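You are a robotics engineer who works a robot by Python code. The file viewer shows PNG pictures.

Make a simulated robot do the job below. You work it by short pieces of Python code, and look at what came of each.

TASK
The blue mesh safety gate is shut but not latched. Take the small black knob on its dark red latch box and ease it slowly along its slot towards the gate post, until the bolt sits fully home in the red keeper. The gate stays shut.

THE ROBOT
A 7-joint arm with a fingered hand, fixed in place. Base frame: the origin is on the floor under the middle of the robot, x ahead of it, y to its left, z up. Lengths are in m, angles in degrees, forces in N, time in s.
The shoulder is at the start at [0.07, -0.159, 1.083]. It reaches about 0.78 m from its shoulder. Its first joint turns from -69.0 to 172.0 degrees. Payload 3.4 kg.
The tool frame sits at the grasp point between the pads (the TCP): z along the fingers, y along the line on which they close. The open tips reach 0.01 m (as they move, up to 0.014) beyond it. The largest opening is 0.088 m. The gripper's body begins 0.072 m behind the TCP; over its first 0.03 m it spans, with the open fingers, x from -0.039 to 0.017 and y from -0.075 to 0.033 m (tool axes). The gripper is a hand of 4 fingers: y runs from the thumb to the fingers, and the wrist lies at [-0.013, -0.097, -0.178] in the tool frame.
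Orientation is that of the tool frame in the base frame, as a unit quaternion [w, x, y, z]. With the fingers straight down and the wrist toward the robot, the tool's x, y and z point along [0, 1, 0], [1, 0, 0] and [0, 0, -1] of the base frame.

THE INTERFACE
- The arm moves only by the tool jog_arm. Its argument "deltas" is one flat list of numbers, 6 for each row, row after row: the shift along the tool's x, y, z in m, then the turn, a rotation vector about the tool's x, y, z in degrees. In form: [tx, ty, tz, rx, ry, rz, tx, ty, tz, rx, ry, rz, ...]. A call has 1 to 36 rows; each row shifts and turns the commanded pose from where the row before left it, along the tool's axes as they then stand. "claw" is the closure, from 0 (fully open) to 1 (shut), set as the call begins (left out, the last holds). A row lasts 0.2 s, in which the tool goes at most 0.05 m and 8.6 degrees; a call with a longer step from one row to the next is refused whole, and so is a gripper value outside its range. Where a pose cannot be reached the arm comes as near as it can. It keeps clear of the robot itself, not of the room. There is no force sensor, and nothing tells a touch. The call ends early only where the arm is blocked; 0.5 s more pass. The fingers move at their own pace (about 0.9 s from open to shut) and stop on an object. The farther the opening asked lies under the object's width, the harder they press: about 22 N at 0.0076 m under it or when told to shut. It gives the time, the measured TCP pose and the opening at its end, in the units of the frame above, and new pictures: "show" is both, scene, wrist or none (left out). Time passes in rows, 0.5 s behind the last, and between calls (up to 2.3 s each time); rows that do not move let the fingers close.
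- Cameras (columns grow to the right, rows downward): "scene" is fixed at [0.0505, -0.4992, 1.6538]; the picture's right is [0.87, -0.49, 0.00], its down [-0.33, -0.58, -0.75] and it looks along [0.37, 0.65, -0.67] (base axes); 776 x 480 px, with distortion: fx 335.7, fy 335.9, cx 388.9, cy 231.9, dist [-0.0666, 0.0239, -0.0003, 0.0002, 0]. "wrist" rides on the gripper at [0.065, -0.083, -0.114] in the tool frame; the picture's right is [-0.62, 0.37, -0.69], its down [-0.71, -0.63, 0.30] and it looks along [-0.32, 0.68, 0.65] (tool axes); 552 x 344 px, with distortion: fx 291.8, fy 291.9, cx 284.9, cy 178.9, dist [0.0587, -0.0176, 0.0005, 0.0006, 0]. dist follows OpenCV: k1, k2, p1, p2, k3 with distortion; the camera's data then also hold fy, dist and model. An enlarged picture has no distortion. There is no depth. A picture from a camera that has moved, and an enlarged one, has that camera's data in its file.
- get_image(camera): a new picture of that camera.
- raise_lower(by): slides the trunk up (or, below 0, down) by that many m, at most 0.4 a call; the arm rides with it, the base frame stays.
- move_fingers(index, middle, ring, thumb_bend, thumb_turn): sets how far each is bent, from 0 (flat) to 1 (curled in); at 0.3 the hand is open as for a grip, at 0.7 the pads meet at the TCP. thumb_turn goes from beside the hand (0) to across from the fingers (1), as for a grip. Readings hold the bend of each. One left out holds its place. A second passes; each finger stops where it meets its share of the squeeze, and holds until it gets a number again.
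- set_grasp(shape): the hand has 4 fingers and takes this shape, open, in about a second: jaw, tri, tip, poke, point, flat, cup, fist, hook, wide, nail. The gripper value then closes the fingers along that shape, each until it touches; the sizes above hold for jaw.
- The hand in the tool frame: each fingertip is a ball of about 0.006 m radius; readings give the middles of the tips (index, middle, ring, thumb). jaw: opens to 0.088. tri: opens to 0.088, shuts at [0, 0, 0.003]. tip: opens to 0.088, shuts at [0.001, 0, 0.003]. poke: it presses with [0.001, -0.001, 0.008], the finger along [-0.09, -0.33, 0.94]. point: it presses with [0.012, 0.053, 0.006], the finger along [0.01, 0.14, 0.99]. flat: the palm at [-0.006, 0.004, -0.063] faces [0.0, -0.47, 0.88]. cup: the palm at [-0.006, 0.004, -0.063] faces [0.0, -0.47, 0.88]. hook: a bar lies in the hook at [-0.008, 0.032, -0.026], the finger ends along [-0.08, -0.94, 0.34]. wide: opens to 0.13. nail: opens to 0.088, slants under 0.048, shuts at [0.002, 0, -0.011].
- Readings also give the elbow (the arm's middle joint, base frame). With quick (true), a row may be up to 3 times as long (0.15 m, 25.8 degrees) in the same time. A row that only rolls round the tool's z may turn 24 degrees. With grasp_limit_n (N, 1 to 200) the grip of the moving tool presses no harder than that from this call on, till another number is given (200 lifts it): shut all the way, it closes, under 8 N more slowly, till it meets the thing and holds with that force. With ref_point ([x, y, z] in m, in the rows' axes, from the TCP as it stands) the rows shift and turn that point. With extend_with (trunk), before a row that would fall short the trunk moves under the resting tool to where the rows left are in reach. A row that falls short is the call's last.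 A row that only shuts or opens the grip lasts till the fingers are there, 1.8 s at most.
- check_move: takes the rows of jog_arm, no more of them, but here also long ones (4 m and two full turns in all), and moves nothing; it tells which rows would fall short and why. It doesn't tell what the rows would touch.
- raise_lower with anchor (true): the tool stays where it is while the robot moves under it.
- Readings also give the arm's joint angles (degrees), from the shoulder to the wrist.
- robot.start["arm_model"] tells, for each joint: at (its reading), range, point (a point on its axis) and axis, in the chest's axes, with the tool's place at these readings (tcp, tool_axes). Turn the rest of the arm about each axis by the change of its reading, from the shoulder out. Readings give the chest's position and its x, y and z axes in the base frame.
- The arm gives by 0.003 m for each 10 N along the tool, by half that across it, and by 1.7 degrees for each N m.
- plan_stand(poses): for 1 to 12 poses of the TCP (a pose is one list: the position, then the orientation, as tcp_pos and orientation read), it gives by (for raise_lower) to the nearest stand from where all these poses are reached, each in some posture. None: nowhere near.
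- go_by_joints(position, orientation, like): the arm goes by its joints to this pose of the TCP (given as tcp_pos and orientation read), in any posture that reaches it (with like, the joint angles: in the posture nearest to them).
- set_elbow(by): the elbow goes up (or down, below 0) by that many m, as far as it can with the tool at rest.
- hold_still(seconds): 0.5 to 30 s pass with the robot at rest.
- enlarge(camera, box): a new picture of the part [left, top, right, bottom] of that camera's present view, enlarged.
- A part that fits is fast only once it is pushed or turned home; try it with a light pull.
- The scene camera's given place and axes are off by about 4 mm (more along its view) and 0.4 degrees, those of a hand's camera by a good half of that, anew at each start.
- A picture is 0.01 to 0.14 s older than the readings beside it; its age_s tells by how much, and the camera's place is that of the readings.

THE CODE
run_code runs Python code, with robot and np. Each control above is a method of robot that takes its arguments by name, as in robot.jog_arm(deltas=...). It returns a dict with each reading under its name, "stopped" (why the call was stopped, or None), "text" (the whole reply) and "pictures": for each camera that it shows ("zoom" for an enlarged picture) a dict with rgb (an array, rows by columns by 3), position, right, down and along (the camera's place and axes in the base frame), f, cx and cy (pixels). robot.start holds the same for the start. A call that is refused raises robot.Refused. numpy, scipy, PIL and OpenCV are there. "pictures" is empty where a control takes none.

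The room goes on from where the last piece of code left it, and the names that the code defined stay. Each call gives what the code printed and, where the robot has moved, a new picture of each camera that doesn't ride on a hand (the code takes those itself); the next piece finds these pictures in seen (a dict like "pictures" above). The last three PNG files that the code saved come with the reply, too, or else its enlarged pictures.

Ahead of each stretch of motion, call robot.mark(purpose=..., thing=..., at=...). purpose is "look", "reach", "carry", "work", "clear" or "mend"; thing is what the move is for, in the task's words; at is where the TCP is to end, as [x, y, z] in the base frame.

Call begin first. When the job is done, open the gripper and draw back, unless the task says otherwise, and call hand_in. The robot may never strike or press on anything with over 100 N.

Request:
begin()

```text
The code runs in /workdir/runs/start0.
clock: 0.0
tcp_pos: [0.3584, 0.1701, 1.3265]
orientation: [0.001, 0.706, 0.708, 0.0]
opening: 0.0878
shape: jaw
bend: [0.3, 0.3, 0.3, 0.3, 0.97]
fingertips: [[0.0053, 0.0491, 0.0018], [-0.0088, 0.0505, 0.0031], [-0.023, 0.0493, 0.0002], [-0.0002, -0.0501, 0.0007]]
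joint angles: [153.6, -15.6, 95.2, 36.7, 107.9, 108.8, -123.5]
elbow: [0.1852, -0.0573, 1.3177]
trunk travel left (down, up): [-0.705, 0.135]
chest position: [-0.0002, 0.0007, 1.0818]
chest axes: [[1.0, 0.0004, -0.0002], [-0.0004, 1.0, 0.0001], [0.0002, -0.0001, 1.0]]
at 0 s; pictures: scene
```

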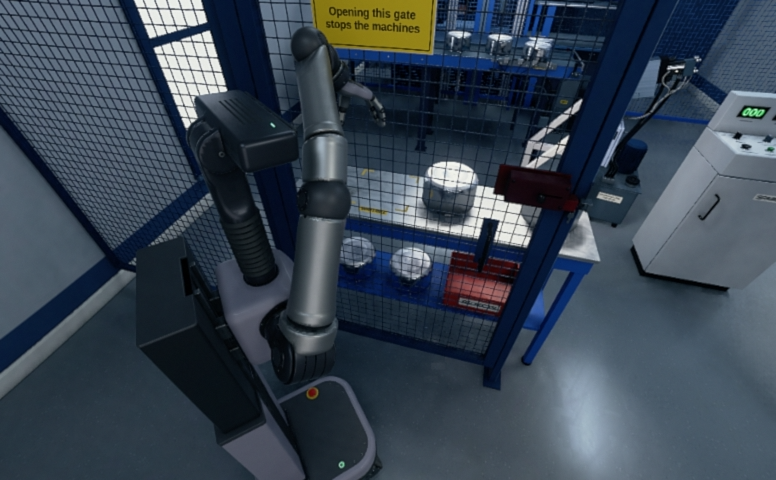

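```python
print(robot.start.keys())
print(robot.start['arm_model'])
p=robot.start['pictures']['scene']
print({k:v for k,v in p.items() if k!='rgb'})
r=robot.enlarge(camera='scene',box=[480,145,610,230])
z=r['pictures']['zoom']
print({k:v for k,v in z.items() if k!='rgb'}, z['rgb'].shape)
r=robot.get_image(camera='wrist')
print(r['text'])
from PIL import Image
Image.fromarray(z['rgb']).save('z0.png')
Image.fromarray(r['pictures']['wrist']['rgb']).save('w0.png')
z0=z;w0=r['pictures']['wrist']
print({k:v for k,v in w0.items() if k!='rgb'})
```

```text
dict_keys(['stopped', 'text', 'clock', 'tcp_pos', 'orientation', 'opening', 'shape', 'bend', 'fingertips', 'joint angles', 'elbow', 'trunk travel left (down, up)', 'chest position', 'chest axes', 'pictures', 'arm_model'])
{'at': [153.63, -15.62, 95.19, 36.75, 107.86, 108.81, -123.49], 'range': [[-66.0, 170.0], [-23.0, 147.0], [-147.0, 147.0], [2.0, 144.0], [-164.0, 164.0], [-115.0, 115.0], [-172.0, 172.0]], 'point': [[0.0698, -0.092, 0.0003], [0.0698, -0.1587, 0.0003], [0.1057, -0.1361, 0.0727], [0.1837, -0.0559, 0.236], [0.2164, 0.0006, 0.3088], [0.2607, 0.1575, 0.4224], [0.2938, 0.1575, 0.3785]], 'axis': [[0.0, -1.0, 0.0001], [0.896, 0.0, -0.444], [0.4276, 0.2693, 0.8629], [-0.8815, -0.0871, 0.464], [0.2228, 0.7896, 0.5717], [-0.6665, 0.5514, -0.5017], [0.6016, 0.0003, -0.7988]], 'slides': [False, False, False, False, False, False, False], 'tcp': [0.3575, 0.1701, 0.2445], 'tool_axes': [[-0.0005, 1.0, -0.0001], [1.0, 0.0005, -0.0003], [-0.0003, -0.0001, -1.0]]}
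{'position': array([ 0.0505, -0.4992,  1.6538]), 'right': array([ 0.8692, -0.4945,  0.    ]), 'down': array([-0.3296, -0.5793, -0.7455]), 'along': array([ 0.3686,  0.648 , -0.6665]), 'f': 335.7, 'cx': 388.9, 'cy': 231.9, 'fy': 335.9, 'dist': array([-0.0666,  0.0239, -0.0003,  0.0002,  0.    ]), 'model': 'radial', 'age_s': 0.026}
{'position': array([ 0.0505, -0.4992,  1.6538]), 'right': array([ 0.8692, -0.4945,  0.    ]), 'down': array([-0.3296, -0.5793, -0.7455]), 'along': array([ 0.3686,  0.648 , -0.6665]), 'f': 1847.9, 'cx': -490.1, 'cy': 491.4, 'age_s': 0.026} (481, 776, 3)
taken
{'position': array([0.276 , 0.2348, 1.4398]), 'right': array([ 0.3666, -0.6206,  0.6932]), 'down': array([-0.6301, -0.7138, -0.3058]), 'along': array([ 0.6845, -0.3246, -0.6528]), 'f': 291.8, 'cx': 284.9, 'cy': 178.9, 'fy': 291.9, 'dist': array([ 0.0587, -0.0176,  0.0005,  0.0006,  0.    ]), 'model': 'radial', 'age_s': 0.047}
at 0 s; pictures: z0.png, w0.png
```

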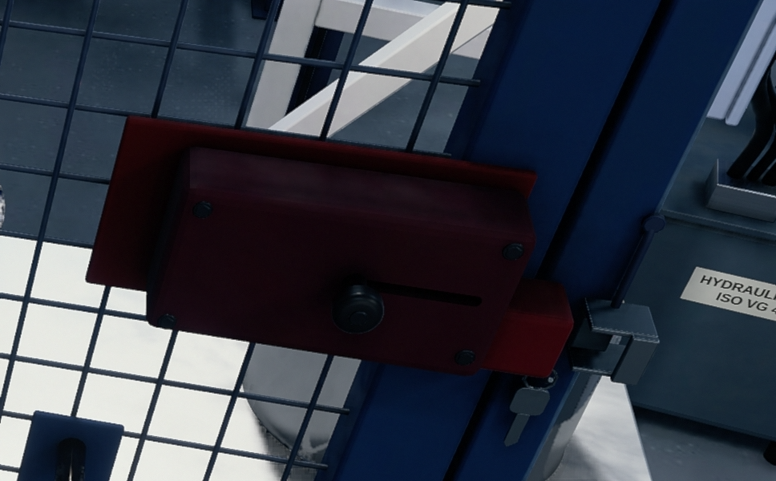

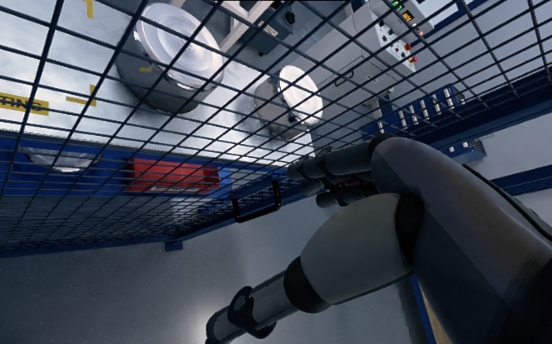

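```python
import cv2
from scipy.spatial.transform import Rotation as Rot
def ray(p,u,v):
    if 'dist' in p and p['dist'] is not None:
        K=np.array([[p['f'],0,p['cx']],[0,p.get('fy',p['f']),p['cy']],[0,0,1]])
        x,y=cv2.undistortPoints(np.array([[[u,v]]],float),K,np.array(p['dist'],float))[0,0]
    else:
        x=(u-p['cx'])/p['f']; y=(v-p['cy'])/p['f']
    d=x*np.array(p['right'])+y*np.array(p['down'])+np.array(p['along'])
    return np.array(p['position']),d/np.linalg.norm(d)
def proj(p,X):
    X=np.array(X,float)-p['position']
    c=np.array([X@p['right'],X@p['down'],X@p['along']])
    if 'dist' in p:
        K=np.array([[p['f'],0,p['cx']],[0,p.get('fy',p['f']),p['cy']],[0,0,1]])
        return cv2.projectPoints(c[None],np.zeros(3),np.zeros(3),K,np.array(p['dist'],float))[0][0,0]
    return np.array([p['f']*c[0]/c[2]+p['cx'],p['f']*c[1]/c[2]+p['cy']])
def onz(p,u,v,z):
    o,d=ray(p,u,v); return o+d*(z-o[2])/d[2]
def bright(rgb,g=0.55):
    return (255*(rgb/255.)**g).astype(np.uint8)
S=robot.start['pictures']['scene']
z1=robot.enlarge(camera='scene',box=[410,310,540,400])['pictures']['zoom']
z2=robot.enlarge(camera='wrist',box=[215,130,405,250])['pictures']['zoom']
Image.fromarray(bright(z1['rgb'])).save('z1.png')
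Image.fromarray(bright(z2['rgb'])).save('z2.png')
Image.fromarray(bright(S['rgb'],0.7)).resize((1552,960),Image.LANCZOS).save('s.png')
```

```text
at 0 s; pictures: z1.png, z2.png, s.png
```

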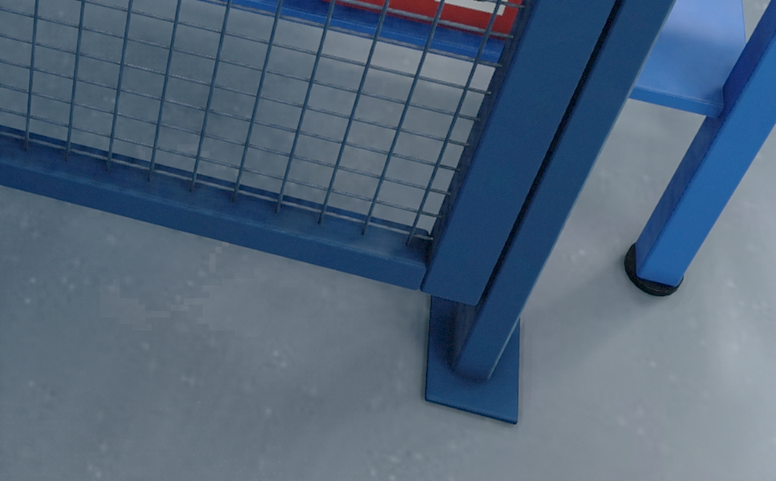

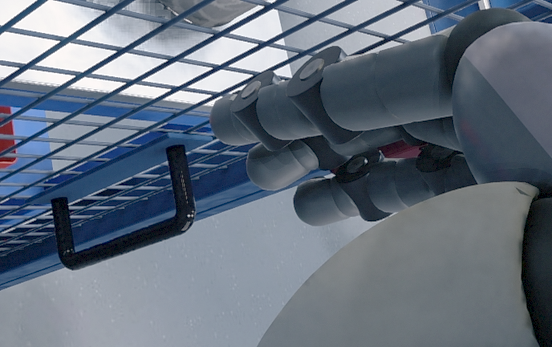

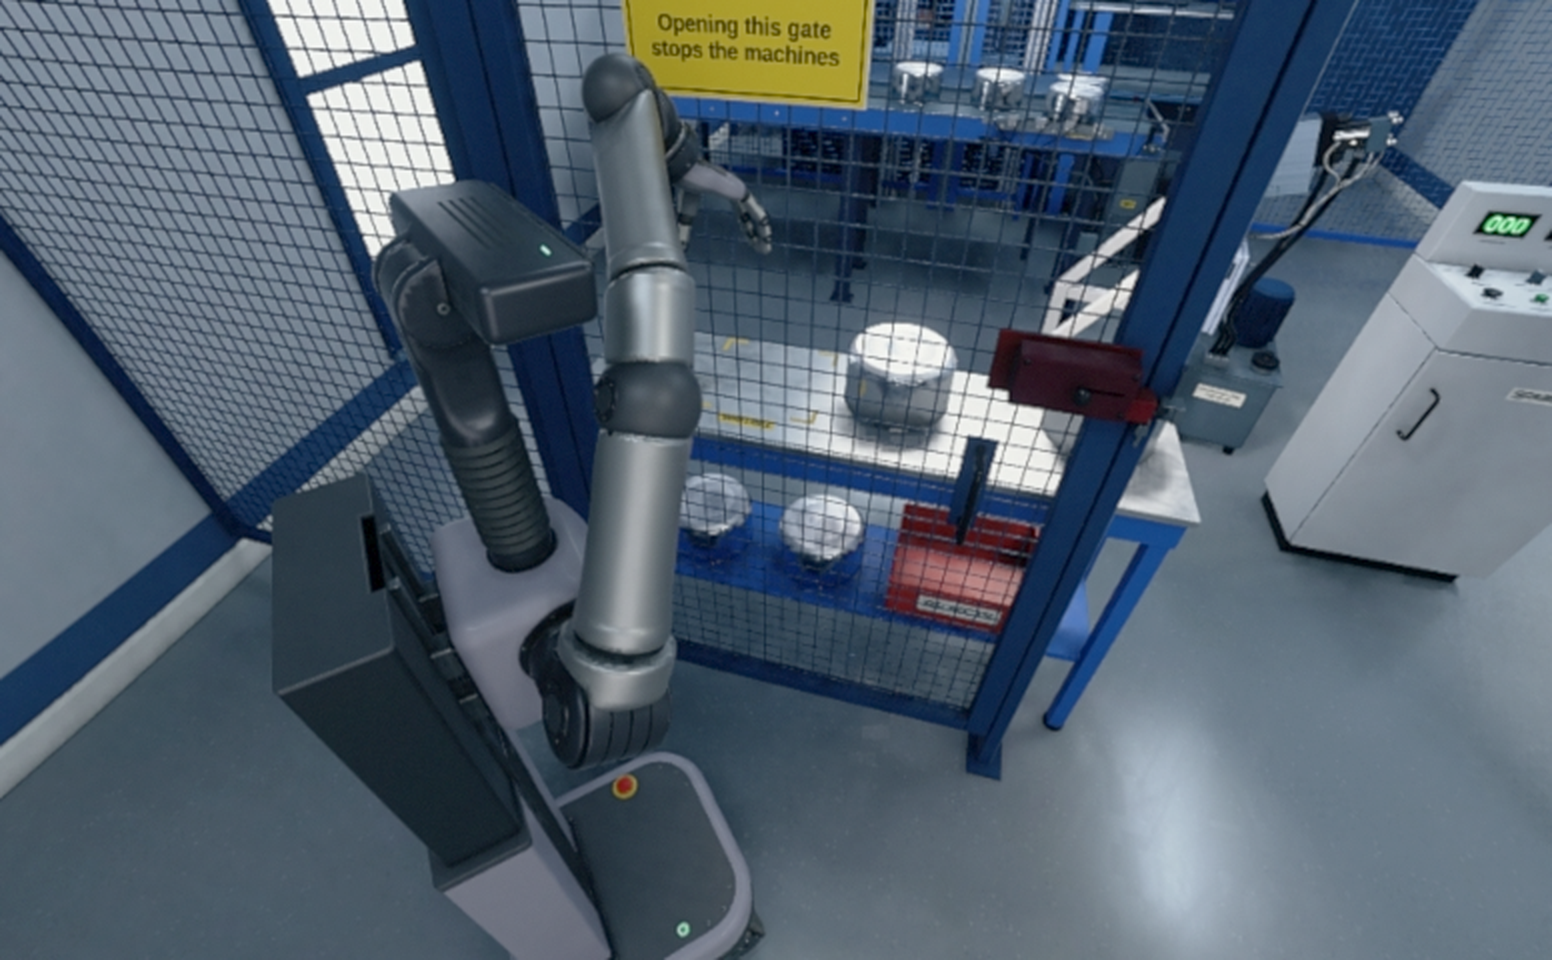

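```python
np.set_printoptions(precision=4,suppress=True)
for uv in [(426,401),(517,423),(455,373),(489,380)]:
    print(uv,onz(z1,*uv,0.0),onz(z1,*uv,0.01))
# direction of bottom rail
a=onz(z1,0,184,0.15);b=onz(z1,420,289,0.15);print(a,b,np.degrees(np.arctan2(*(b-a)[1::-1])))
a=onz(z0,128,117,1.2);b=onz(z0,535,173,1.2);print(a,b,np.degrees(np.arctan2(*(b-a)[1::-1])))
a=onz(z0,202,209,1.2);b=onz(z0,513,251,1.2);print(a,b,np.degrees(np.arctan2(*(b-a)[1::-1])))
a=onz(z0,166,322,1.2);b=onz(z0,465,357,1.2);print(a,b,np.degrees(np.arctan2(*(b-a)[1::-1])))
z3=robot.enlarge(camera='scene',box=[440,205,540,280])['pictures']['zoom']
Image.fromarray(bright(z3['rgb'])).save('z3.png')
z4=robot.enlarge(camera='scene',box=[515,170,600,225])['pictures']['zoom']
Image.fromarray(bright(z4['rgb'],0.45)).save('z4.png')
Image.fromarray(bright(w0['rgb'])).resize((1656,1032),Image.LANCZOS).save('w0b.png')
```

```text
(426, 401) [ 0.8036 -0.1142  0.    ] [ 0.799  -0.1166  0.01  ]
(517, 423) [ 0.8642 -0.1722  0.    ] [ 0.8593 -0.1742  0.01  ]
(455, 373) [ 0.8459 -0.1077  0.    ] [ 0.8411 -0.1101  0.01  ]
(489, 380) [ 0.8696 -0.129   0.    ] [ 0.8647 -0.1312  0.01  ]
[0.5207 0.2075 0.15  ] [ 0.7986 -0.0699  0.15  ] -44.93614424353117
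[0.6898 0.029  1.2   ] [ 0.816  -0.0998  1.2   ] -45.59450120483395
[ 0.6619 -0.0464  1.2   ] [ 0.7543 -0.1367  1.2   ] -44.33324274508732
[ 0.5872 -0.1005  1.2   ] [ 0.6744 -0.1771  1.2   ] -41.29711523494089
at 0 s; pictures: z3.png, z4.png, w0b.png
```

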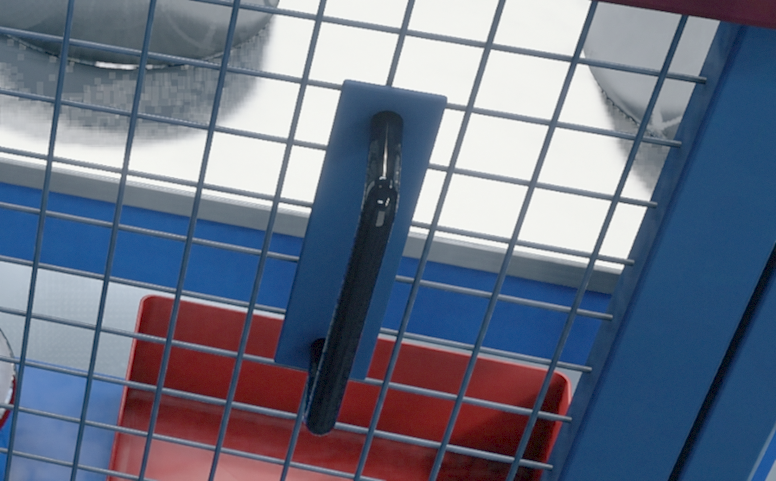

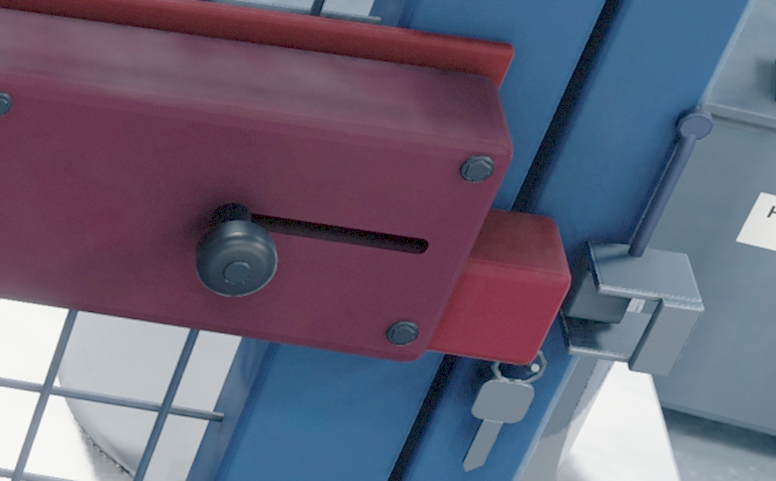

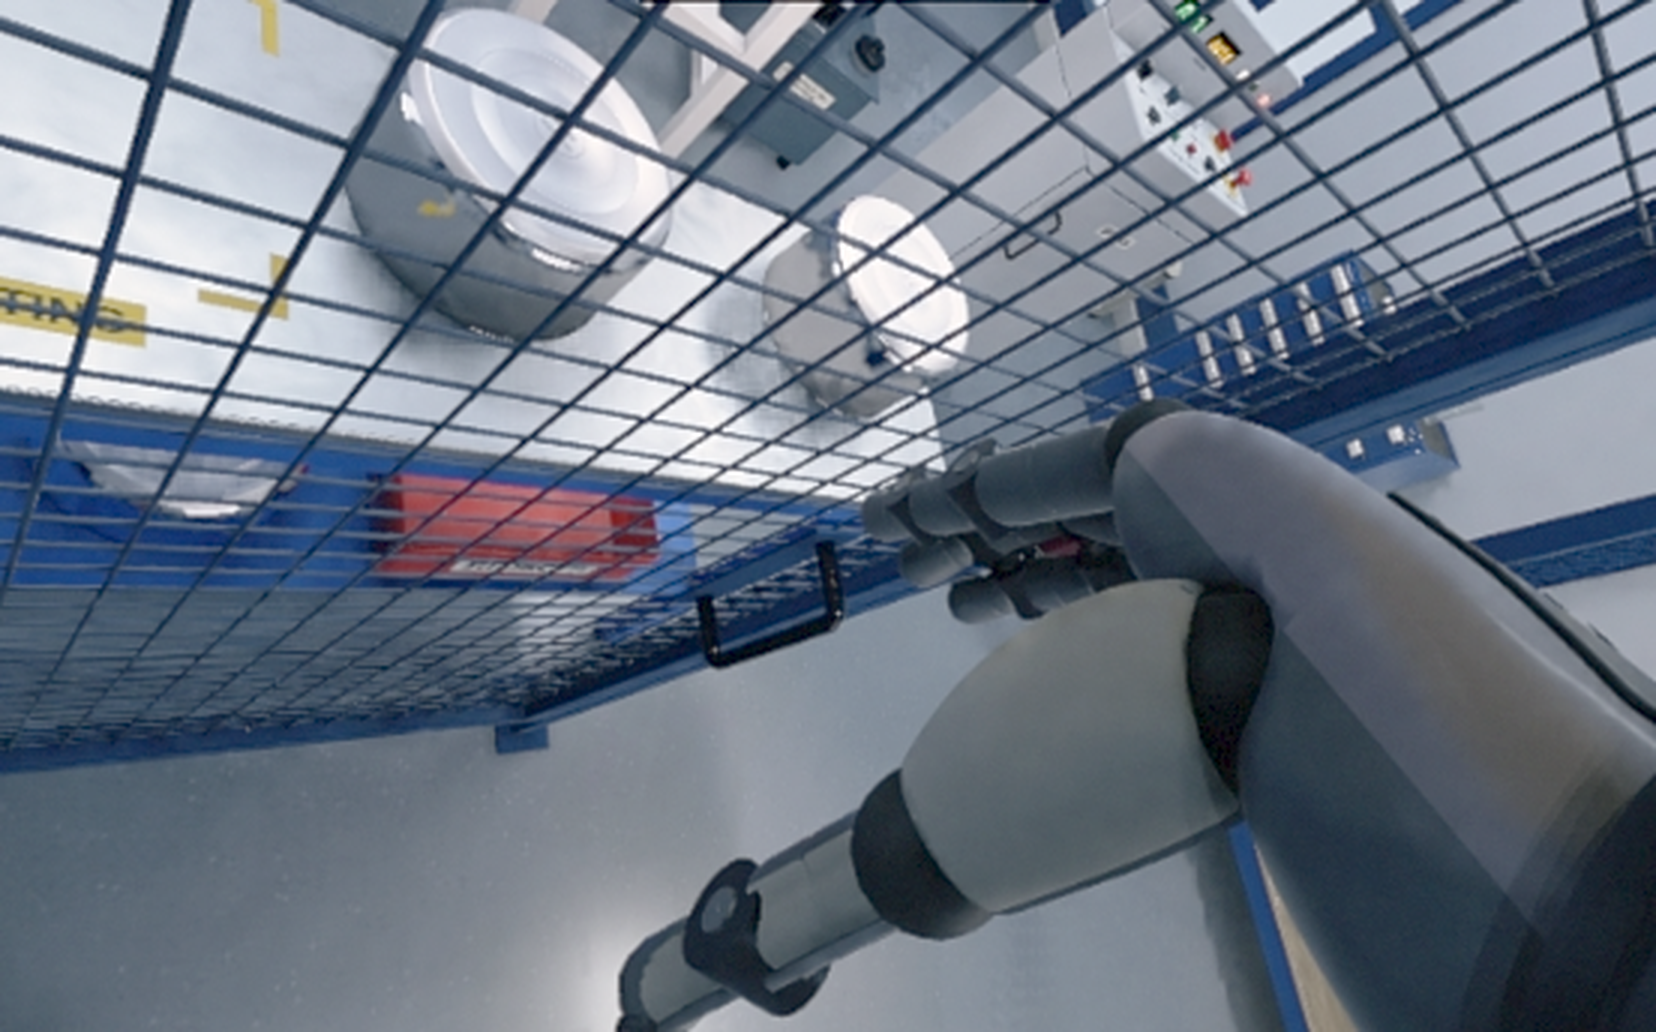

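```python
def tri(rs):
    A=np.zeros((3,3));b=np.zeros(3)
    for o,d in rs:
        M=np.eye(3)-np.outer(d,d);A+=M;b+=M@o
    X=np.linalg.solve(A,b)
    return X,[float(np.linalg.norm(np.cross(X-o,d))) for o,d in rs]
n=np.array([1,1,0])/2**.5; t=np.array([1,-1,0])/2**.5; up=np.array([0,0,1.])
def G(X): return np.array([X@t,X@n,X[2]])
def W(g): return g[0]*t+g[1]*n+g[2]*up
for a,b in [((386,120),(176,149)),((319,345),(59,200)),((381,192),(186,222)),((321,422),(69,262))]:
    X,e=tri([ray(z3,*a),ray(z2,*b)]);print(X,G(X),e)
for a,b in [((426,401),(496/3,753/3)),((517,423),(549/3,749/3))]:
    X,e=tri([ray(z1,*a),ray(w0,*b)]);print(X,G(X),e)
def onn(p,u,v,c):
    o,d=ray(p,u,v); return o+d*(c-o@n)/(d@n)
for c in [0.42,0.44,0.46,0.48,0.5]:
    print(c,'knob',G(onn(z4,236,270,c)),'stem',G(onn(z4,232,215,c)),'slot end',G(onn(z4,428,246,c)),'screws',G(onn(z4,477,169,c)),G(onn(z4,402,333,c)))
```

```text
[0.7146 0.0295 0.9874] [0.4844 0.5261 0.9874] [0.0039252563584356555, 0.003925256358435722]
[0.7128 0.0309 0.8303] [0.4822 0.5259 0.8303] [0.005805380287200903, 0.005805380287201066]
[ 0.6733 -0.0102  0.9878] [0.4833 0.4689 0.9878] [0.001765529118715547, 0.0017655291187155362]
[ 0.6764 -0.0113  0.8287] [0.4862 0.4703 0.8287] [0.004358087556247905, 0.004358087556247922]
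[ 0.8114 -0.1155  0.0035] [0.6555 0.4921 0.0035] [0.008696083167540947, 0.008696083167540797]
[ 0.8643 -0.1765  0.0194] [0.7359 0.4863 0.0194] [0.008670434320221581, 0.008670434320221701]
0.42 knob [0.5753 0.42   1.1661] stem [0.569 0.42  1.184] slot end [0.6211 0.42   1.1833] screws [0.6249 0.42   1.2098] [0.624  0.42   1.1533]
0.44 knob [0.5804 0.44   1.1528] stem [0.5739 0.44   1.1713] slot end [0.6274 0.44   1.1705] screws [0.6313 0.44   1.1977] [0.6303 0.44   1.1397]
0.46 knob [0.5854 0.46   1.1396] stem [0.5788 0.46   1.1585] slot end [0.6337 0.46   1.1577] screws [0.6377 0.46   1.1857] [0.6367 0.46   1.1261]
0.48 knob [0.5905 0.48   1.1264] stem [0.5837 0.48   1.1458] slot end [0.64  0.48  1.145] screws [0.6441 0.48   1.1736] [0.6431 0.48   1.1126]
0.5 knob [0.5956 0.5    1.1131] stem [0.5886 0.5    1.133 ] slot end [0.6463 0.5    1.1322] screws [0.6505 0.5    1.1616] [0.6495 0.5    1.099 ]
at 0 s; pictures: none, as the robot has not moved
```

```python
for c in [0.505,0.51,0.515,0.52]:
    pl=onn(z4,514,46,c); bk=onn(z4,493,82,c)
    fr=onz(z4,511,150,bk[2])
    print(c,G(pl),G(bk),G(fr))
def Rq(q): return Rot.from_quat([q[1],q[2],q[3],q[0]])
def qR(R): q=R.as_quat(); return [q[3],q[0],q[1],q[2]]
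def rows_from(poses):
    out=[]
    for (p0,R0),(p1,R1) in zip(poses[:-1],poses[1:]):
        out+=list(R0.inv().apply(p1-p0))+list(np.degrees((R0.inv()*R1).as_rotvec()))
    return [float(x) for x in out]
P0=np.array(robot.start['tcp_pos']);R0=Rq(robot.start['orientation'])
R1=Rot.from_matrix(np.c_[up,t,n])
P1=W([0.58,0.355,1.155])
print(G(P0),P1,np.degrees((R0.inv()*R1).magnitude()))
def path(P0,R0,P1,R1,N,bulge=np.zeros(3)):
    rv=(R0.inv()*R1).as_rotvec()
    out=[]
    for i in range(N+1):
        u=i/N; s=0.5*u+0.5*(3*u*u-2*u**3)
        out.append((P0+(P1-P0)*s+bulge*4*s*(1-s),R0*Rot.from_rotvec(rv*s)))
    return out
pp=path(P0,R0,P1,R1,18,-0.03*n)
rows=rows_from(pp)
print(np.array(rows).reshape(-1,6))
print(robot.check_move(deltas=rows)['text'])
print(robot.plan_stand(poses=[list(P1)+qR(R1),list(W([0.58,0.45,1.155]))+qR(R1),list(W([0.635,0.45,1.155]))+qR(R1)])['text'])
```

```text
0.505 [0.6478 0.505  1.2013] [0.6464 0.505  1.1886] [0.6468 0.468  1.1886]
0.51 [0.6494 0.51   1.1985] [0.648  0.51   1.1858] [0.6483 0.4728 1.1858]
0.515 [0.651  0.515  1.1958] [0.6495 0.515  1.1829] [0.6499 0.4776 1.1829]
0.52 [0.6526 0.52   1.193 ] [0.6511 0.52   1.1801] [0.6515 0.4823 1.1801]
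[0.1331 0.3737 1.3265] [ 0.6611 -0.1591  1.155 ] 98.52006041084228
[[-0.0133  0.0071  0.0056 -1.1354  2.7378  1.1408]
 [-0.0165  0.0093  0.0064 -1.4253  3.4368  1.4321]
 [-0.0193  0.0116  0.0067 -1.6789  4.0485  1.687 ]
 [-0.0214  0.014   0.0065 -1.8963  4.5727  1.9055]
 [-0.0228  0.0164  0.006  -2.0775  5.0096  2.0875]
 [-0.0236  0.0188  0.0052 -2.2224  5.3591  2.2331]
 [-0.0236  0.021   0.0044 -2.3311  5.6213  2.3424]
 [-0.0231  0.023   0.0037 -2.4036  5.796   2.4152]
 [-0.022   0.0247  0.0031 -2.4398  5.8834  2.4516]
 [-0.0205  0.026   0.0027 -2.4398  5.8834  2.4516]
 [-0.0187  0.0267  0.0026 -2.4036  5.796   2.4152]
 [-0.0167  0.0268  0.0028 -2.3311  5.6213  2.3424]
 [-0.0147  0.0263  0.003  -2.2224  5.3591  2.2331]
 [-0.0127  0.0252  0.0034 -2.0775  5.0096  2.0875]
 [-0.0109  0.0234  0.0036 -1.8963  4.5727  1.9055]
 [-0.0091  0.0209  0.0037 -1.6789  4.0485  1.687 ]
 [-0.0074  0.0179  0.0036 -1.4253  3.4368  1.4321]
 [-0.0057  0.0144  0.0031 -1.1354  2.7378  1.1408]]
every row is in reach
fingertips at the last pose, as now bent (base frame): [[0.696, -0.193, 1.159], [0.697, -0.193, 1.145], [0.695, -0.195, 1.131], [0.625, -0.124, 1.154]]
by: 0.0
at 0 s; pictures: scene
```

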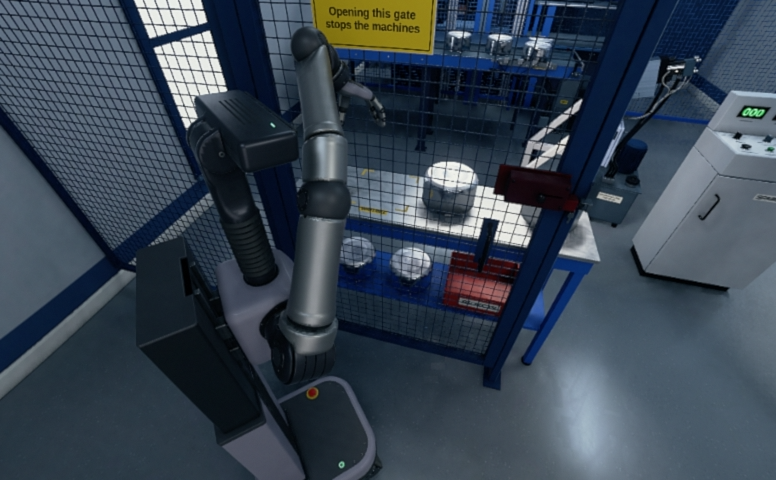

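```python
full=rows+[0,0,0.05,0,0,0,0,0,0.05,0,0,0,0,0.03,0,0,0,0,0,0.03,0,0,0,0]
c=robot.check_move(deltas=full);print(c['text'])
# clearance of hand points to the gate
pts=np.array([[0,0.062,0.014],[-0.039,0.062,0.014],[0.02,-0.057,0.014],[0.09,-0.083,-0.114],[-0.013,-0.097,-0.178]])
print(max((p+R.apply(pts)).dot(n).max() for p,R in pp))
if 'every row is in reach' in c['text']:
    robot.mark(purpose='reach',thing='small black knob on the latch box',at=[float(x) for x in P1])
    r=robot.jog_arm(deltas=rows,claw=0.4,show='both')
    print(r['text'])
    w1=r['pictures']['wrist']
    Image.fromarray(bright(w1['rgb'])).resize((1104,688),Image.LANCZOS).save('w1.png')
```

```text
every row is in reach
fingertips at the last pose, as now bent (base frame): [[0.809, -0.165, 1.159], [0.81, -0.165, 1.145], [0.808, -0.167, 1.131], [0.738, -0.096, 1.154]]
0.41767043684162314
clock: 4.8
tcp_pos: [0.6603, -0.1607, 1.1547]
orientation: [-0.272, 0.655, 0.268, 0.652]
opening: 0.0539
shape: jaw
bend: [0.46, 0.46, 0.46, 0.45, 0.99]
fingertips: [[0.0047, 0.0318, 0.0046], [-0.0091, 0.0319, 0.0032], [-0.0227, 0.0332, 0.0001], [0.0, -0.0328, 0.0035]]
joint angles: [99.8, 60.6, 88.3, 102.2, 15.0, 34.5, -10.4]
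elbow: [0.2293, -0.3885, 1.1119]
joints allow a turn about the tool's z of: [230.0, -340.0]
trunk travel left (down, up): [-0.705, 0.135]
chest position: [-0.0003, -0.001, 1.0847]
chest axes: [[1.0, 0.0, -0.0007], [0.0, 1.0, 0.0014], [0.0007, -0.0014, 1.0]]
at 5 s; pictures: scene, w1.png
```

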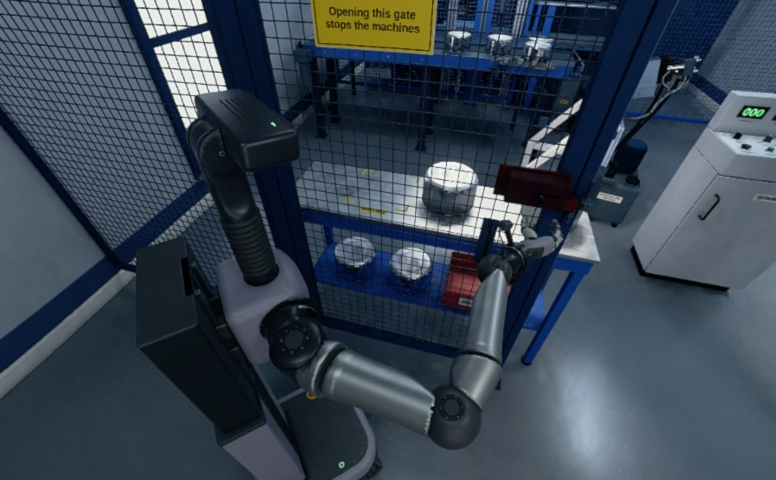

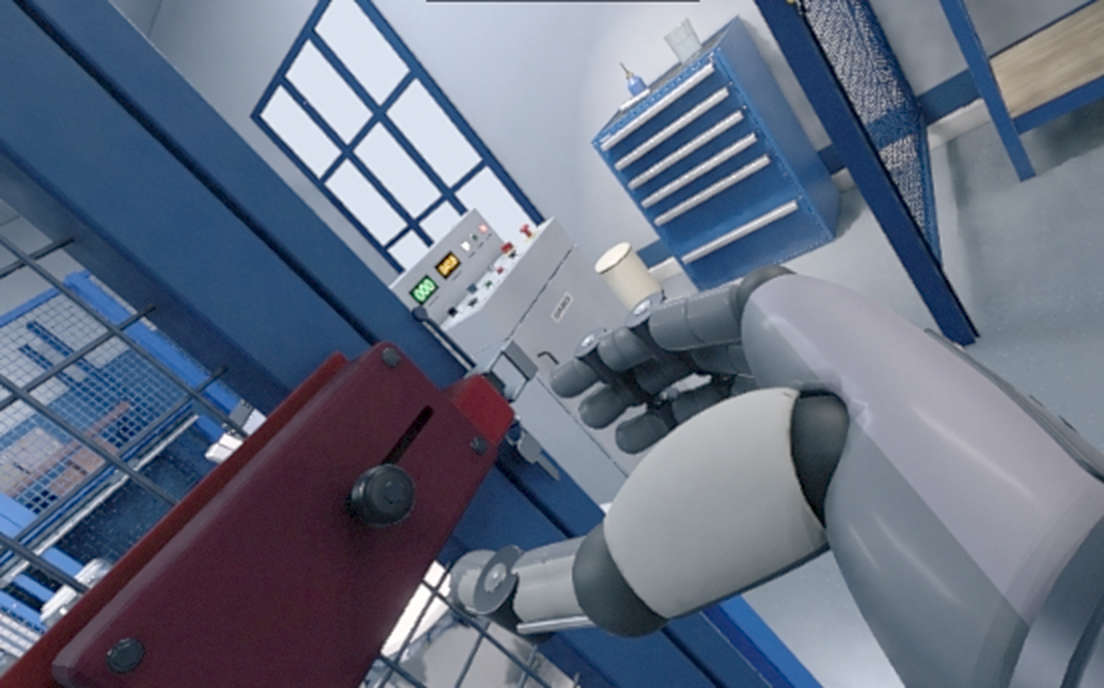

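```python
last=r
z5=robot.enlarge(camera='wrist',box=[140,160,290,275])['pictures']['zoom']
Image.fromarray(bright(z5['rgb'],0.5)).resize((z5['rgb'].shape[1]*2,z5['rgb'].shape[0]*2),Image.LANCZOS).save('z5.png')
z6=robot.enlarge(camera='wrist',box=[165,220,225,275])['pictures']['zoom']
Image.fromarray(bright(z6['rgb'],0.45)).resize((z6['rgb'].shape[1]*2,z6['rgb'].shape[0]*2),Image.LANCZOS).save('z6.png')
print(z5['rgb'].shape,z6['rgb'].shape,z5['f'],z6['f'])
```

```text
(347, 552, 3) (347, 552, 3) 884.6 1852.0
at 5 s; pictures: z5.png, z6.png
```

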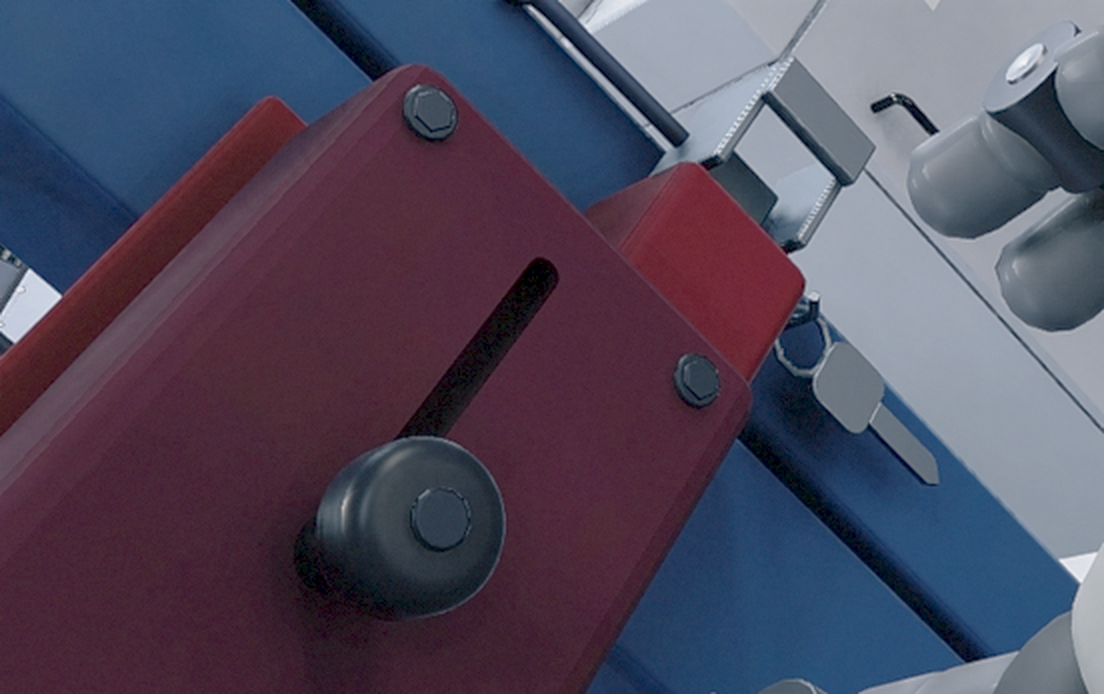

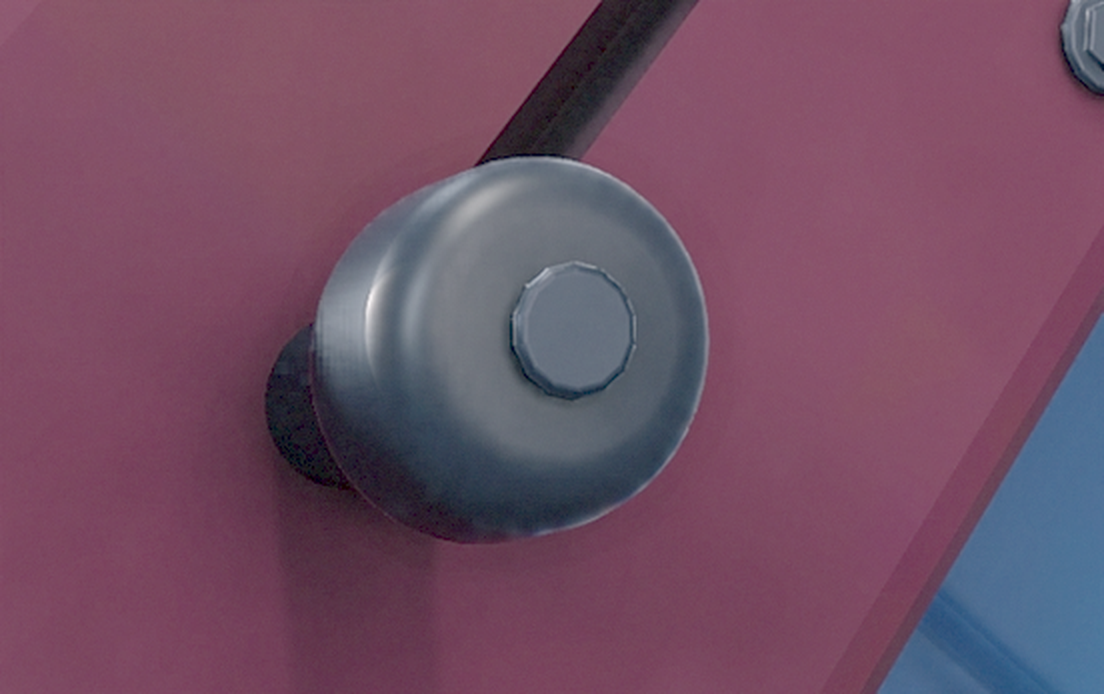

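```python
F={'cap':((z4,237,273),(z5,441/2,518/2)),
 'screwTR':((z4,477,168),(z5,431/2,111/2)),
 'screwBR':((z4,402,333),(z5,698/2,380/2)),
 'slotend':((z4,428,246),(z5,551/2,261/2)),
 'screwTL':((z0,202,209),(w1,126/2,655/2)),
 'plateTR':((z4,514,46),(z5,273/2,98/2)),
 'keeperTR':((z4,568,277),(z5,692/2,165/2)),
 'keytip':((z4,467,470),(z5,936/2,484/2)),
 'keeperBR':((z4,531,363),(z5,805/2,280/2)),
 'grey':((z4,701,306),(z5,792/2,60/2))}
for k,v in F.items():
    X,e=tri([ray(*a) for a in v]);print(k,X,G(X),np.round(e,4))
for c in [0.465,0.47,0.475,0.48]:
    print(c,'cap',G(onn(z5,441/2,518/2,c-0.028)),'stem',G(onn(z6,345/2,402/2,c)),'slotend',G(onn(z5,551/2,261/2,c)),G(onn(z5,431/2,111/2,c)),G(onn(z5,698/2,380/2,c)),G(onn(w1,63,327.5,c)))
print(G(w1['position']))
```

```text
cap [ 0.7104 -0.11    1.1592] [0.5801 0.4245 1.1592] [0.0036 0.0036]
screwTR [ 0.7761 -0.1285  1.1844] [0.6397 0.4579 1.1844] [0.0033 0.0033]
screwBR [ 0.7668 -0.131   1.1308] [0.6349 0.4496 1.1308] [0.0023 0.0023]
slotend [ 0.7704 -0.1269  1.1581] [0.6345 0.4551 1.1581] [0.003 0.003]
screwTL [ 0.6974 -0.0266  1.1771] [0.5119 0.4744 1.1771] [0.0052 0.0052]
plateTR [ 0.8207 -0.1021  1.1966] [0.6525 0.5081 1.1966] [0.0041 0.0041]
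keeperTR [ 0.8148 -0.1463  1.1434] [0.6796 0.4727 1.1434] [0.0026 0.0026]
keytip [ 0.821  -0.139   1.0628] [0.6788 0.4822 1.0628] [0.0003 0.0003]
keeperBR [ 0.8109 -0.1481  1.115 ] [0.6781 0.4687 1.115 ] [0.0014 0.0014]
grey [ 0.8462 -0.1703  1.1373] [0.7187 0.4779 1.1373] [0.002 0.002]
0.465 cap [0.5894 0.437  1.1528] stem [0.5891 0.465  1.1528] slotend [0.6438 0.465  1.153 ] [0.6477 0.465  1.1812] [0.6471 0.465  1.1222] [0.5164 0.465  1.1795]
0.47 cap [0.5917 0.442  1.1511] stem [0.5912 0.47   1.1513] slotend [0.647  0.47   1.1515] [0.6511 0.47   1.1804] [0.6504 0.47   1.1201] [0.5168 0.47   1.1786]
0.475 cap [0.594  0.447  1.1494] stem [0.5932 0.475  1.1499] slotend [0.6503 0.475  1.1501] [0.6544 0.475  1.1796] [0.6537 0.475  1.1179] [0.5172 0.475  1.1777]
0.48 cap [0.5964 0.452  1.1478] stem [0.5952 0.48   1.1484] slotend [0.6535 0.48   1.1486] [0.6577 0.48   1.1788] [0.657  0.48   1.1158] [0.5176 0.48   1.1769]
[0.4984 0.2407 1.2182]
at 5 s; pictures: none, as the robot has not moved
```

```python
z7=robot.enlarge(camera='scene',box=[490,205,580,265])['pictures']['zoom']
P=np.array(last['tcp_pos']);R=Rq(last['orientation'])
im=bright(z7['rgb'],0.6).copy()
im=cv2.resize(im,None,fx=2,fy=2,interpolation=cv2.INTER_CUBIC)
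for ft in last['fingertips']:
    X=P+R.apply(ft);uv=proj(z7,X)*2+0.5;rad=0.006*z7['f']/np.linalg.norm(X-z7['position'])*2
    print(uv/2,rad/2);cv2.circle(im,(int(uv[0]),int(uv[1])),int(rad),(255,255,0),1)
Image.fromarray(im).save('z7.png')
z8=robot.enlarge(camera='wrist',box=[210,150,360,330])['pictures']['zoom']
im=bright(z8['rgb'],0.6).copy()
im=cv2.resize(im,None,fx=3,fy=3,interpolation=cv2.INTER_CUBIC)
for ft in last['fingertips']:
    X=P+R.apply(ft);uv=proj(z8,X)*3+1;rad=0.006*z8['f']/((X-z8['position'])@z8['along'])*3
    print(uv/3,rad/3);cv2.circle(im,(int(uv[0]),int(uv[1])),int(rad),(255,255,0),1)
Image.fromarray(im).save('z8.png')
```

```text
[572.8951 127.5907] 18.270465679455977
[557.4603 166.4479] 18.12706654015133
[547.3833 208.3722] 18.00521169365713
[337.1605 103.73  ] 18.54235292116279
[263.7787  73.5168] 19.667015880289956
[294.6495 103.2909] 19.261260481517112
[329.0902 127.5529] 18.908752818392355
[171.929  270.1649] 26.217880774766183
at 5 s; pictures: z7.png, z8.png
```

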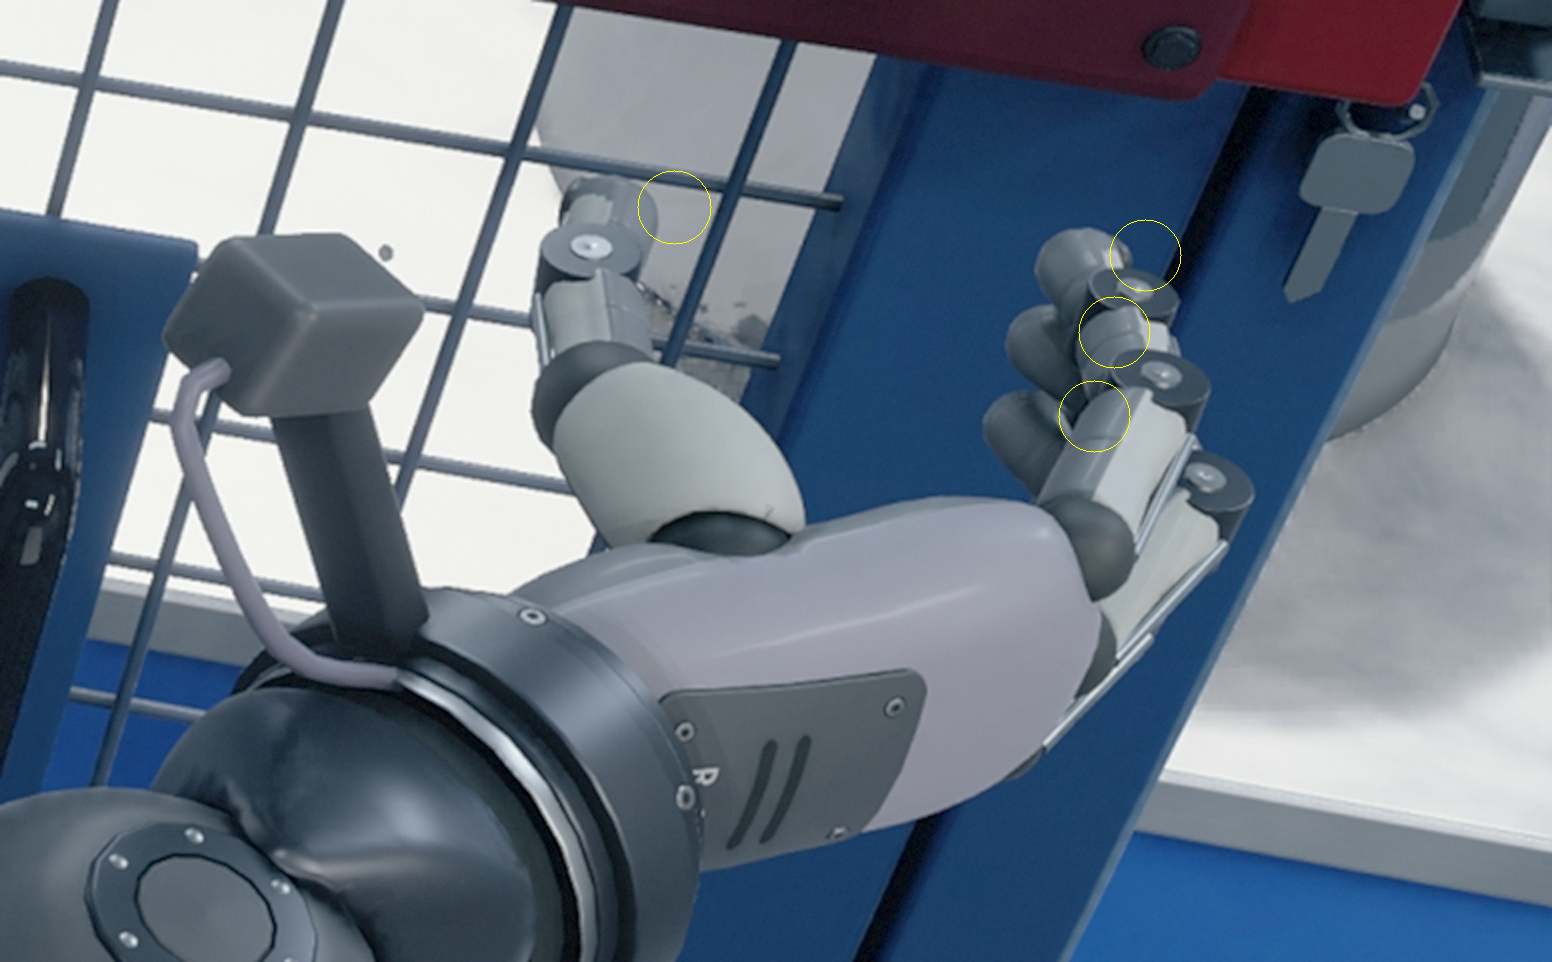

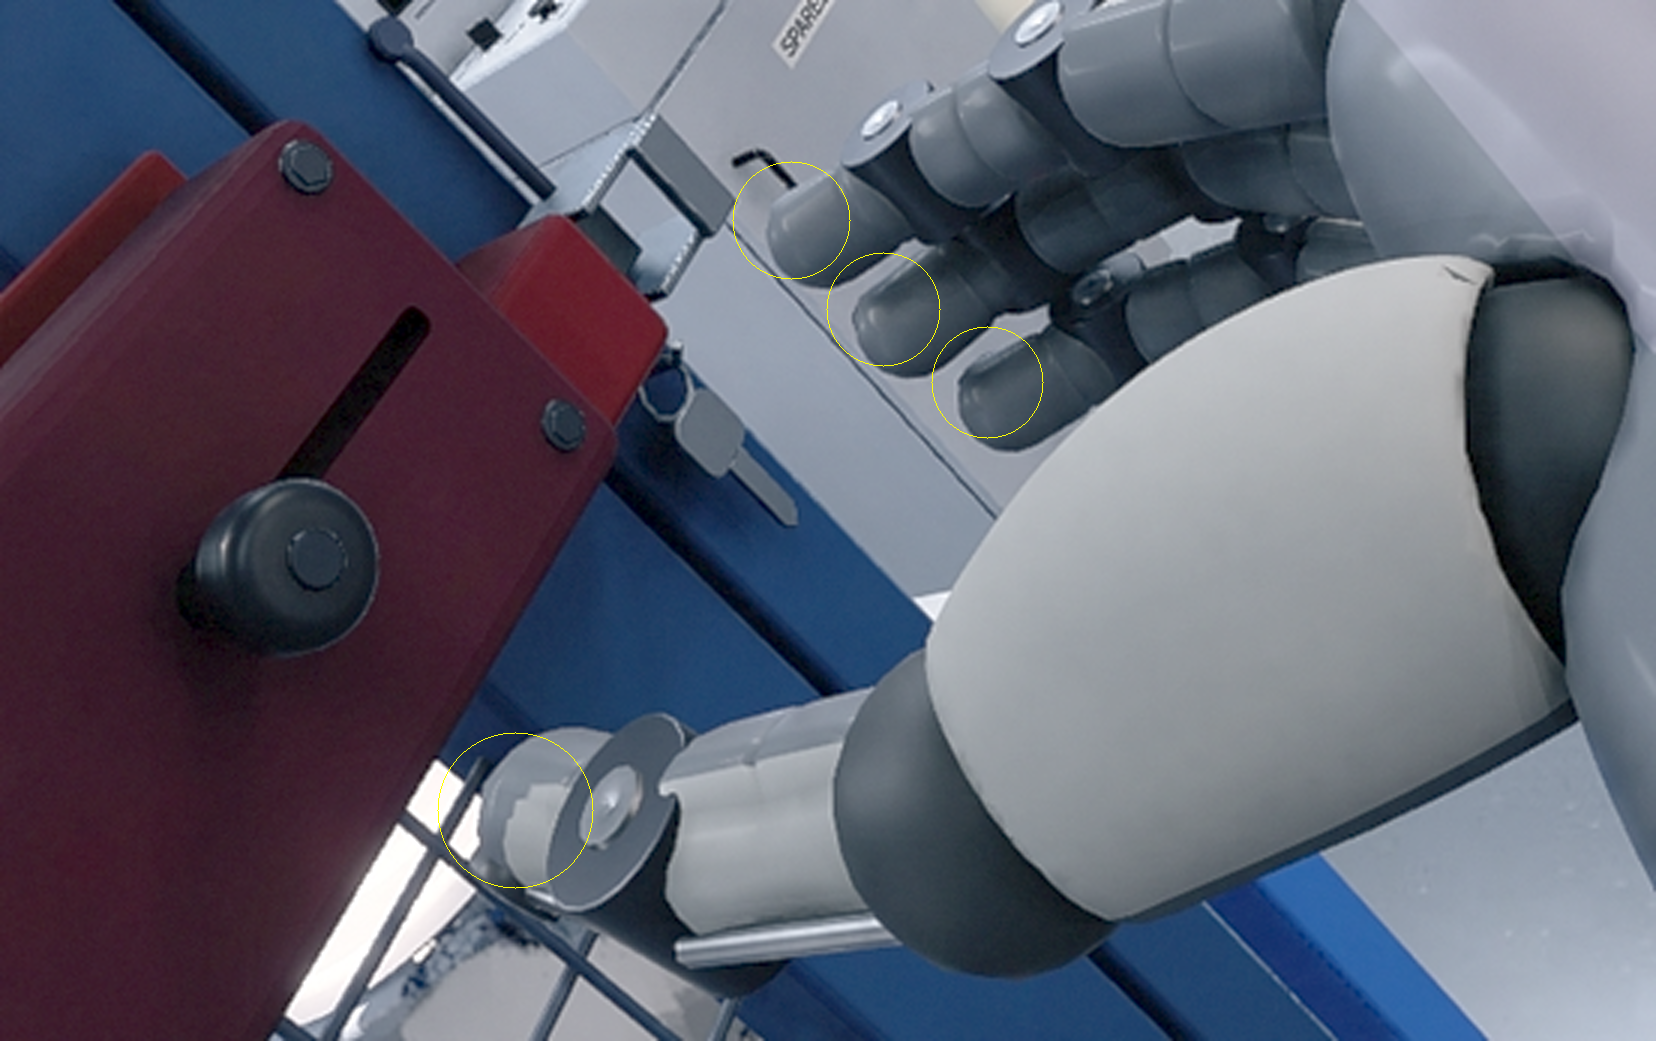

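```python
from scipy.optimize import least_squares
def adj(p,dp,dr):
    # offsets in the camera's own axes
    M=np.c_[p['right'],p['down'],p['along']]
    U,_,Vt=np.linalg.svd(M);M=U@Vt
    M2=M@Rot.from_rotvec(dr).as_matrix()
    q=dict(p);q['position']=p['position']+M@dp;q['right'],q['down'],q['along']=M2.T
    return q
Spos=S['position']
def isscene(p): return np.linalg.norm(p['position']-Spos)<1e-3
def cam(p,x): return adj(p,x[0:3],x[3:6]) if isscene(p) else adj(p,x[6:9],x[9:12])
def angres(p,u,v,X):
    o,d=ray(p,u,v);e=(X-o)/np.linalg.norm(X-o)
    return np.cross(d,e)
tips=[P+R.apply(ft) for ft in last['fingertips']]
known=[(z7,1073/2,265/2,tips[0],0.0012),(z7,1043/2,343/2,tips[1],0.0012),(z7,1019/2,427/2,tips[2],0.0012),(z7,612/2,215/2,tips[3],0.002),
 (z8,822/3,235/3,tips[0],0.008),(z8,908/3,323/3,tips[1],0.008),(z8,1012/3,398/3,tips[2],0.008),(z8,555/3,805/3,tips[3],0.012)]
F2={k:list(v) for k,v in F.items()}
F2.update({'h1':[(z3,386,120),(z2,176,149)],'h2':[(z3,319,345),(z2,59,200)],'h3':[(z3,381,192),(z2,186,222)],'h4':[(z3,321,422),(z2,69,262)],
 'f1':[(z1,426,401),(w0,496/3,753/3)],'f2':[(z1,517,423),(w0,549/3,749/3)]})
def solve(F2,known):
    keys=list(F2)
    X0=np.concatenate([tri([ray(*a) for a in F2[k]])[0] for k in keys])
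    def res(x):
        out=[x[0:3]/np.array([.003,.003,.005]),x[3:6]/np.radians(.35),x[6:9]/np.array([.002,.002,.003]),x[9:12]/np.radians(.2)]
        for p,u,v,X,s in known: out.append(angres(cam(p,x),u,v,X)/s)
        XX={k:x[12+3*i:15+3*i] for i,k in enumerate(keys)}
        for k in keys:
            for p,u,v in F2[k]:
                s=0.0008 if isscene(p) else 0.002
                if k[0] in 'hf': s*=2.5
                out.append(angres(cam(p,x),u,v,XX[k])/s)
        a,b,c_=XX['screwTR'],XX['screwBR'],XX['screwTL']
        out.append((a-b)[:2]/0.0007);out.append([(a-c_)[2]/0.0007,((a+b)[2]/2-XX['cap'][2])/0.0007,(XX['slotend'][2]-XX['cap'][2])/0.0007])
        out.append([(a-c_)@n/0.002])
        return np.concatenate([np.ravel(o) for o in out])
    s=least_squares(res,np.r_[np.zeros(12),X0])
    C=np.linalg.inv(s.jac.T@s.jac)
    print('cost',2*s.cost,len(s.fun),'scene',s.x[:3],np.degrees(s.x[3:6]),'wrist',s.x[6:9],np.degrees(s.x[9:12]))
    M=np.array([t,n,up]);XX={}
    for i,k in enumerate(keys):
        XX[k]=s.x[12+3*i:15+3*i]
        print(k,G(XX[k]),np.sqrt(np.diag(M@C[12+3*i:15+3*i,12+3*i:15+3*i]@M.T)))
    return s.x[:12],XX
cx,XX=solve(F2,known)
print('tcp',G(P))
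```

```text
cost 15.103462702176445 138 scene [ 0.0016 -0.0004 -0.0023] [ 0.0303  0.4654 -0.0587] wrist [-0.0026 -0.0013 -0.0025] [0.0103 0.0318 0.0346]
cap [0.5912 0.4442 1.1534] [0.0013 0.0026 0.0014]
screwTR [0.6504 0.4714 1.1832] [0.0014 0.0024 0.0013]
screwBR [0.6501 0.4715 1.1227] [0.0014 0.0024 0.0016]
slotend [0.6475 0.4732 1.1537] [0.0015 0.0027 0.0014]
screwTL [0.5152 0.4707 1.1823] [0.001  0.0027 0.0013]
plateTR [0.6626 0.5207 1.1969] [0.0017 0.0031 0.0014]
keeperTR [0.6943 0.4903 1.1387] [0.0019 0.003  0.0017]
keytip [0.6996 0.5114 1.0465] [0.0025 0.0041 0.003 ]
keeperBR [0.6949 0.4898 1.1069] [0.0021 0.0032 0.002 ]
grey [0.7344 0.4942 1.1332] [0.0021 0.003  0.0018]
h1 [0.4938 0.5334 0.9811] [0.0026 0.0042 0.0041]
h2 [0.4913 0.5333 0.8214] [0.003  0.005  0.0058]
h3 [0.4926 0.4752 0.9828] [0.0025 0.0038 0.0039]
h4 [0.4953 0.4767 0.821 ] [0.0029 0.0046 0.0056]
f1 [ 0.669   0.5001 -0.0179] [0.0075 0.01   0.0224]
f2 [ 0.7508  0.4941 -0.0022] [0.0083 0.01   0.0221]
tcp [0.5805 0.3533 1.1547]
at 5 s; pictures: none, as the robot has not moved
```

```python
kc=XX['cap']
def overlay(p,scale,circles,name,g=0.45):
    q=cam(p,cx)
    im=cv2.resize(bright(p['rgb'],g),None,fx=scale,fy=scale,interpolation=cv2.INTER_CUBIC)
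    for C,rad,col in circles:
        pts=np.array([proj(q,C+rad*(np.cos(a)*t+np.sin(a)*up)) for a in np.linspace(0,2*np.pi,60)])*scale+(scale-1)/2
        cv2.polylines(im,[np.round(pts).astype(np.int32)],True,col,1)
    Image.fromarray(im).save(name)
cs=[(kc,0.004,(255,255,0)),(kc+0.005*n,0.011,(0,255,0)),(kc+0.013*n,0.011,(0,255,255)),(kc+0.029*n,0.005,(255,0,255))]
overlay(z6,2,cs,'o1.png');overlay(z4,2,cs,'o2.png')
```

```text
at 5 s; pictures: o1.png, o2.png
```

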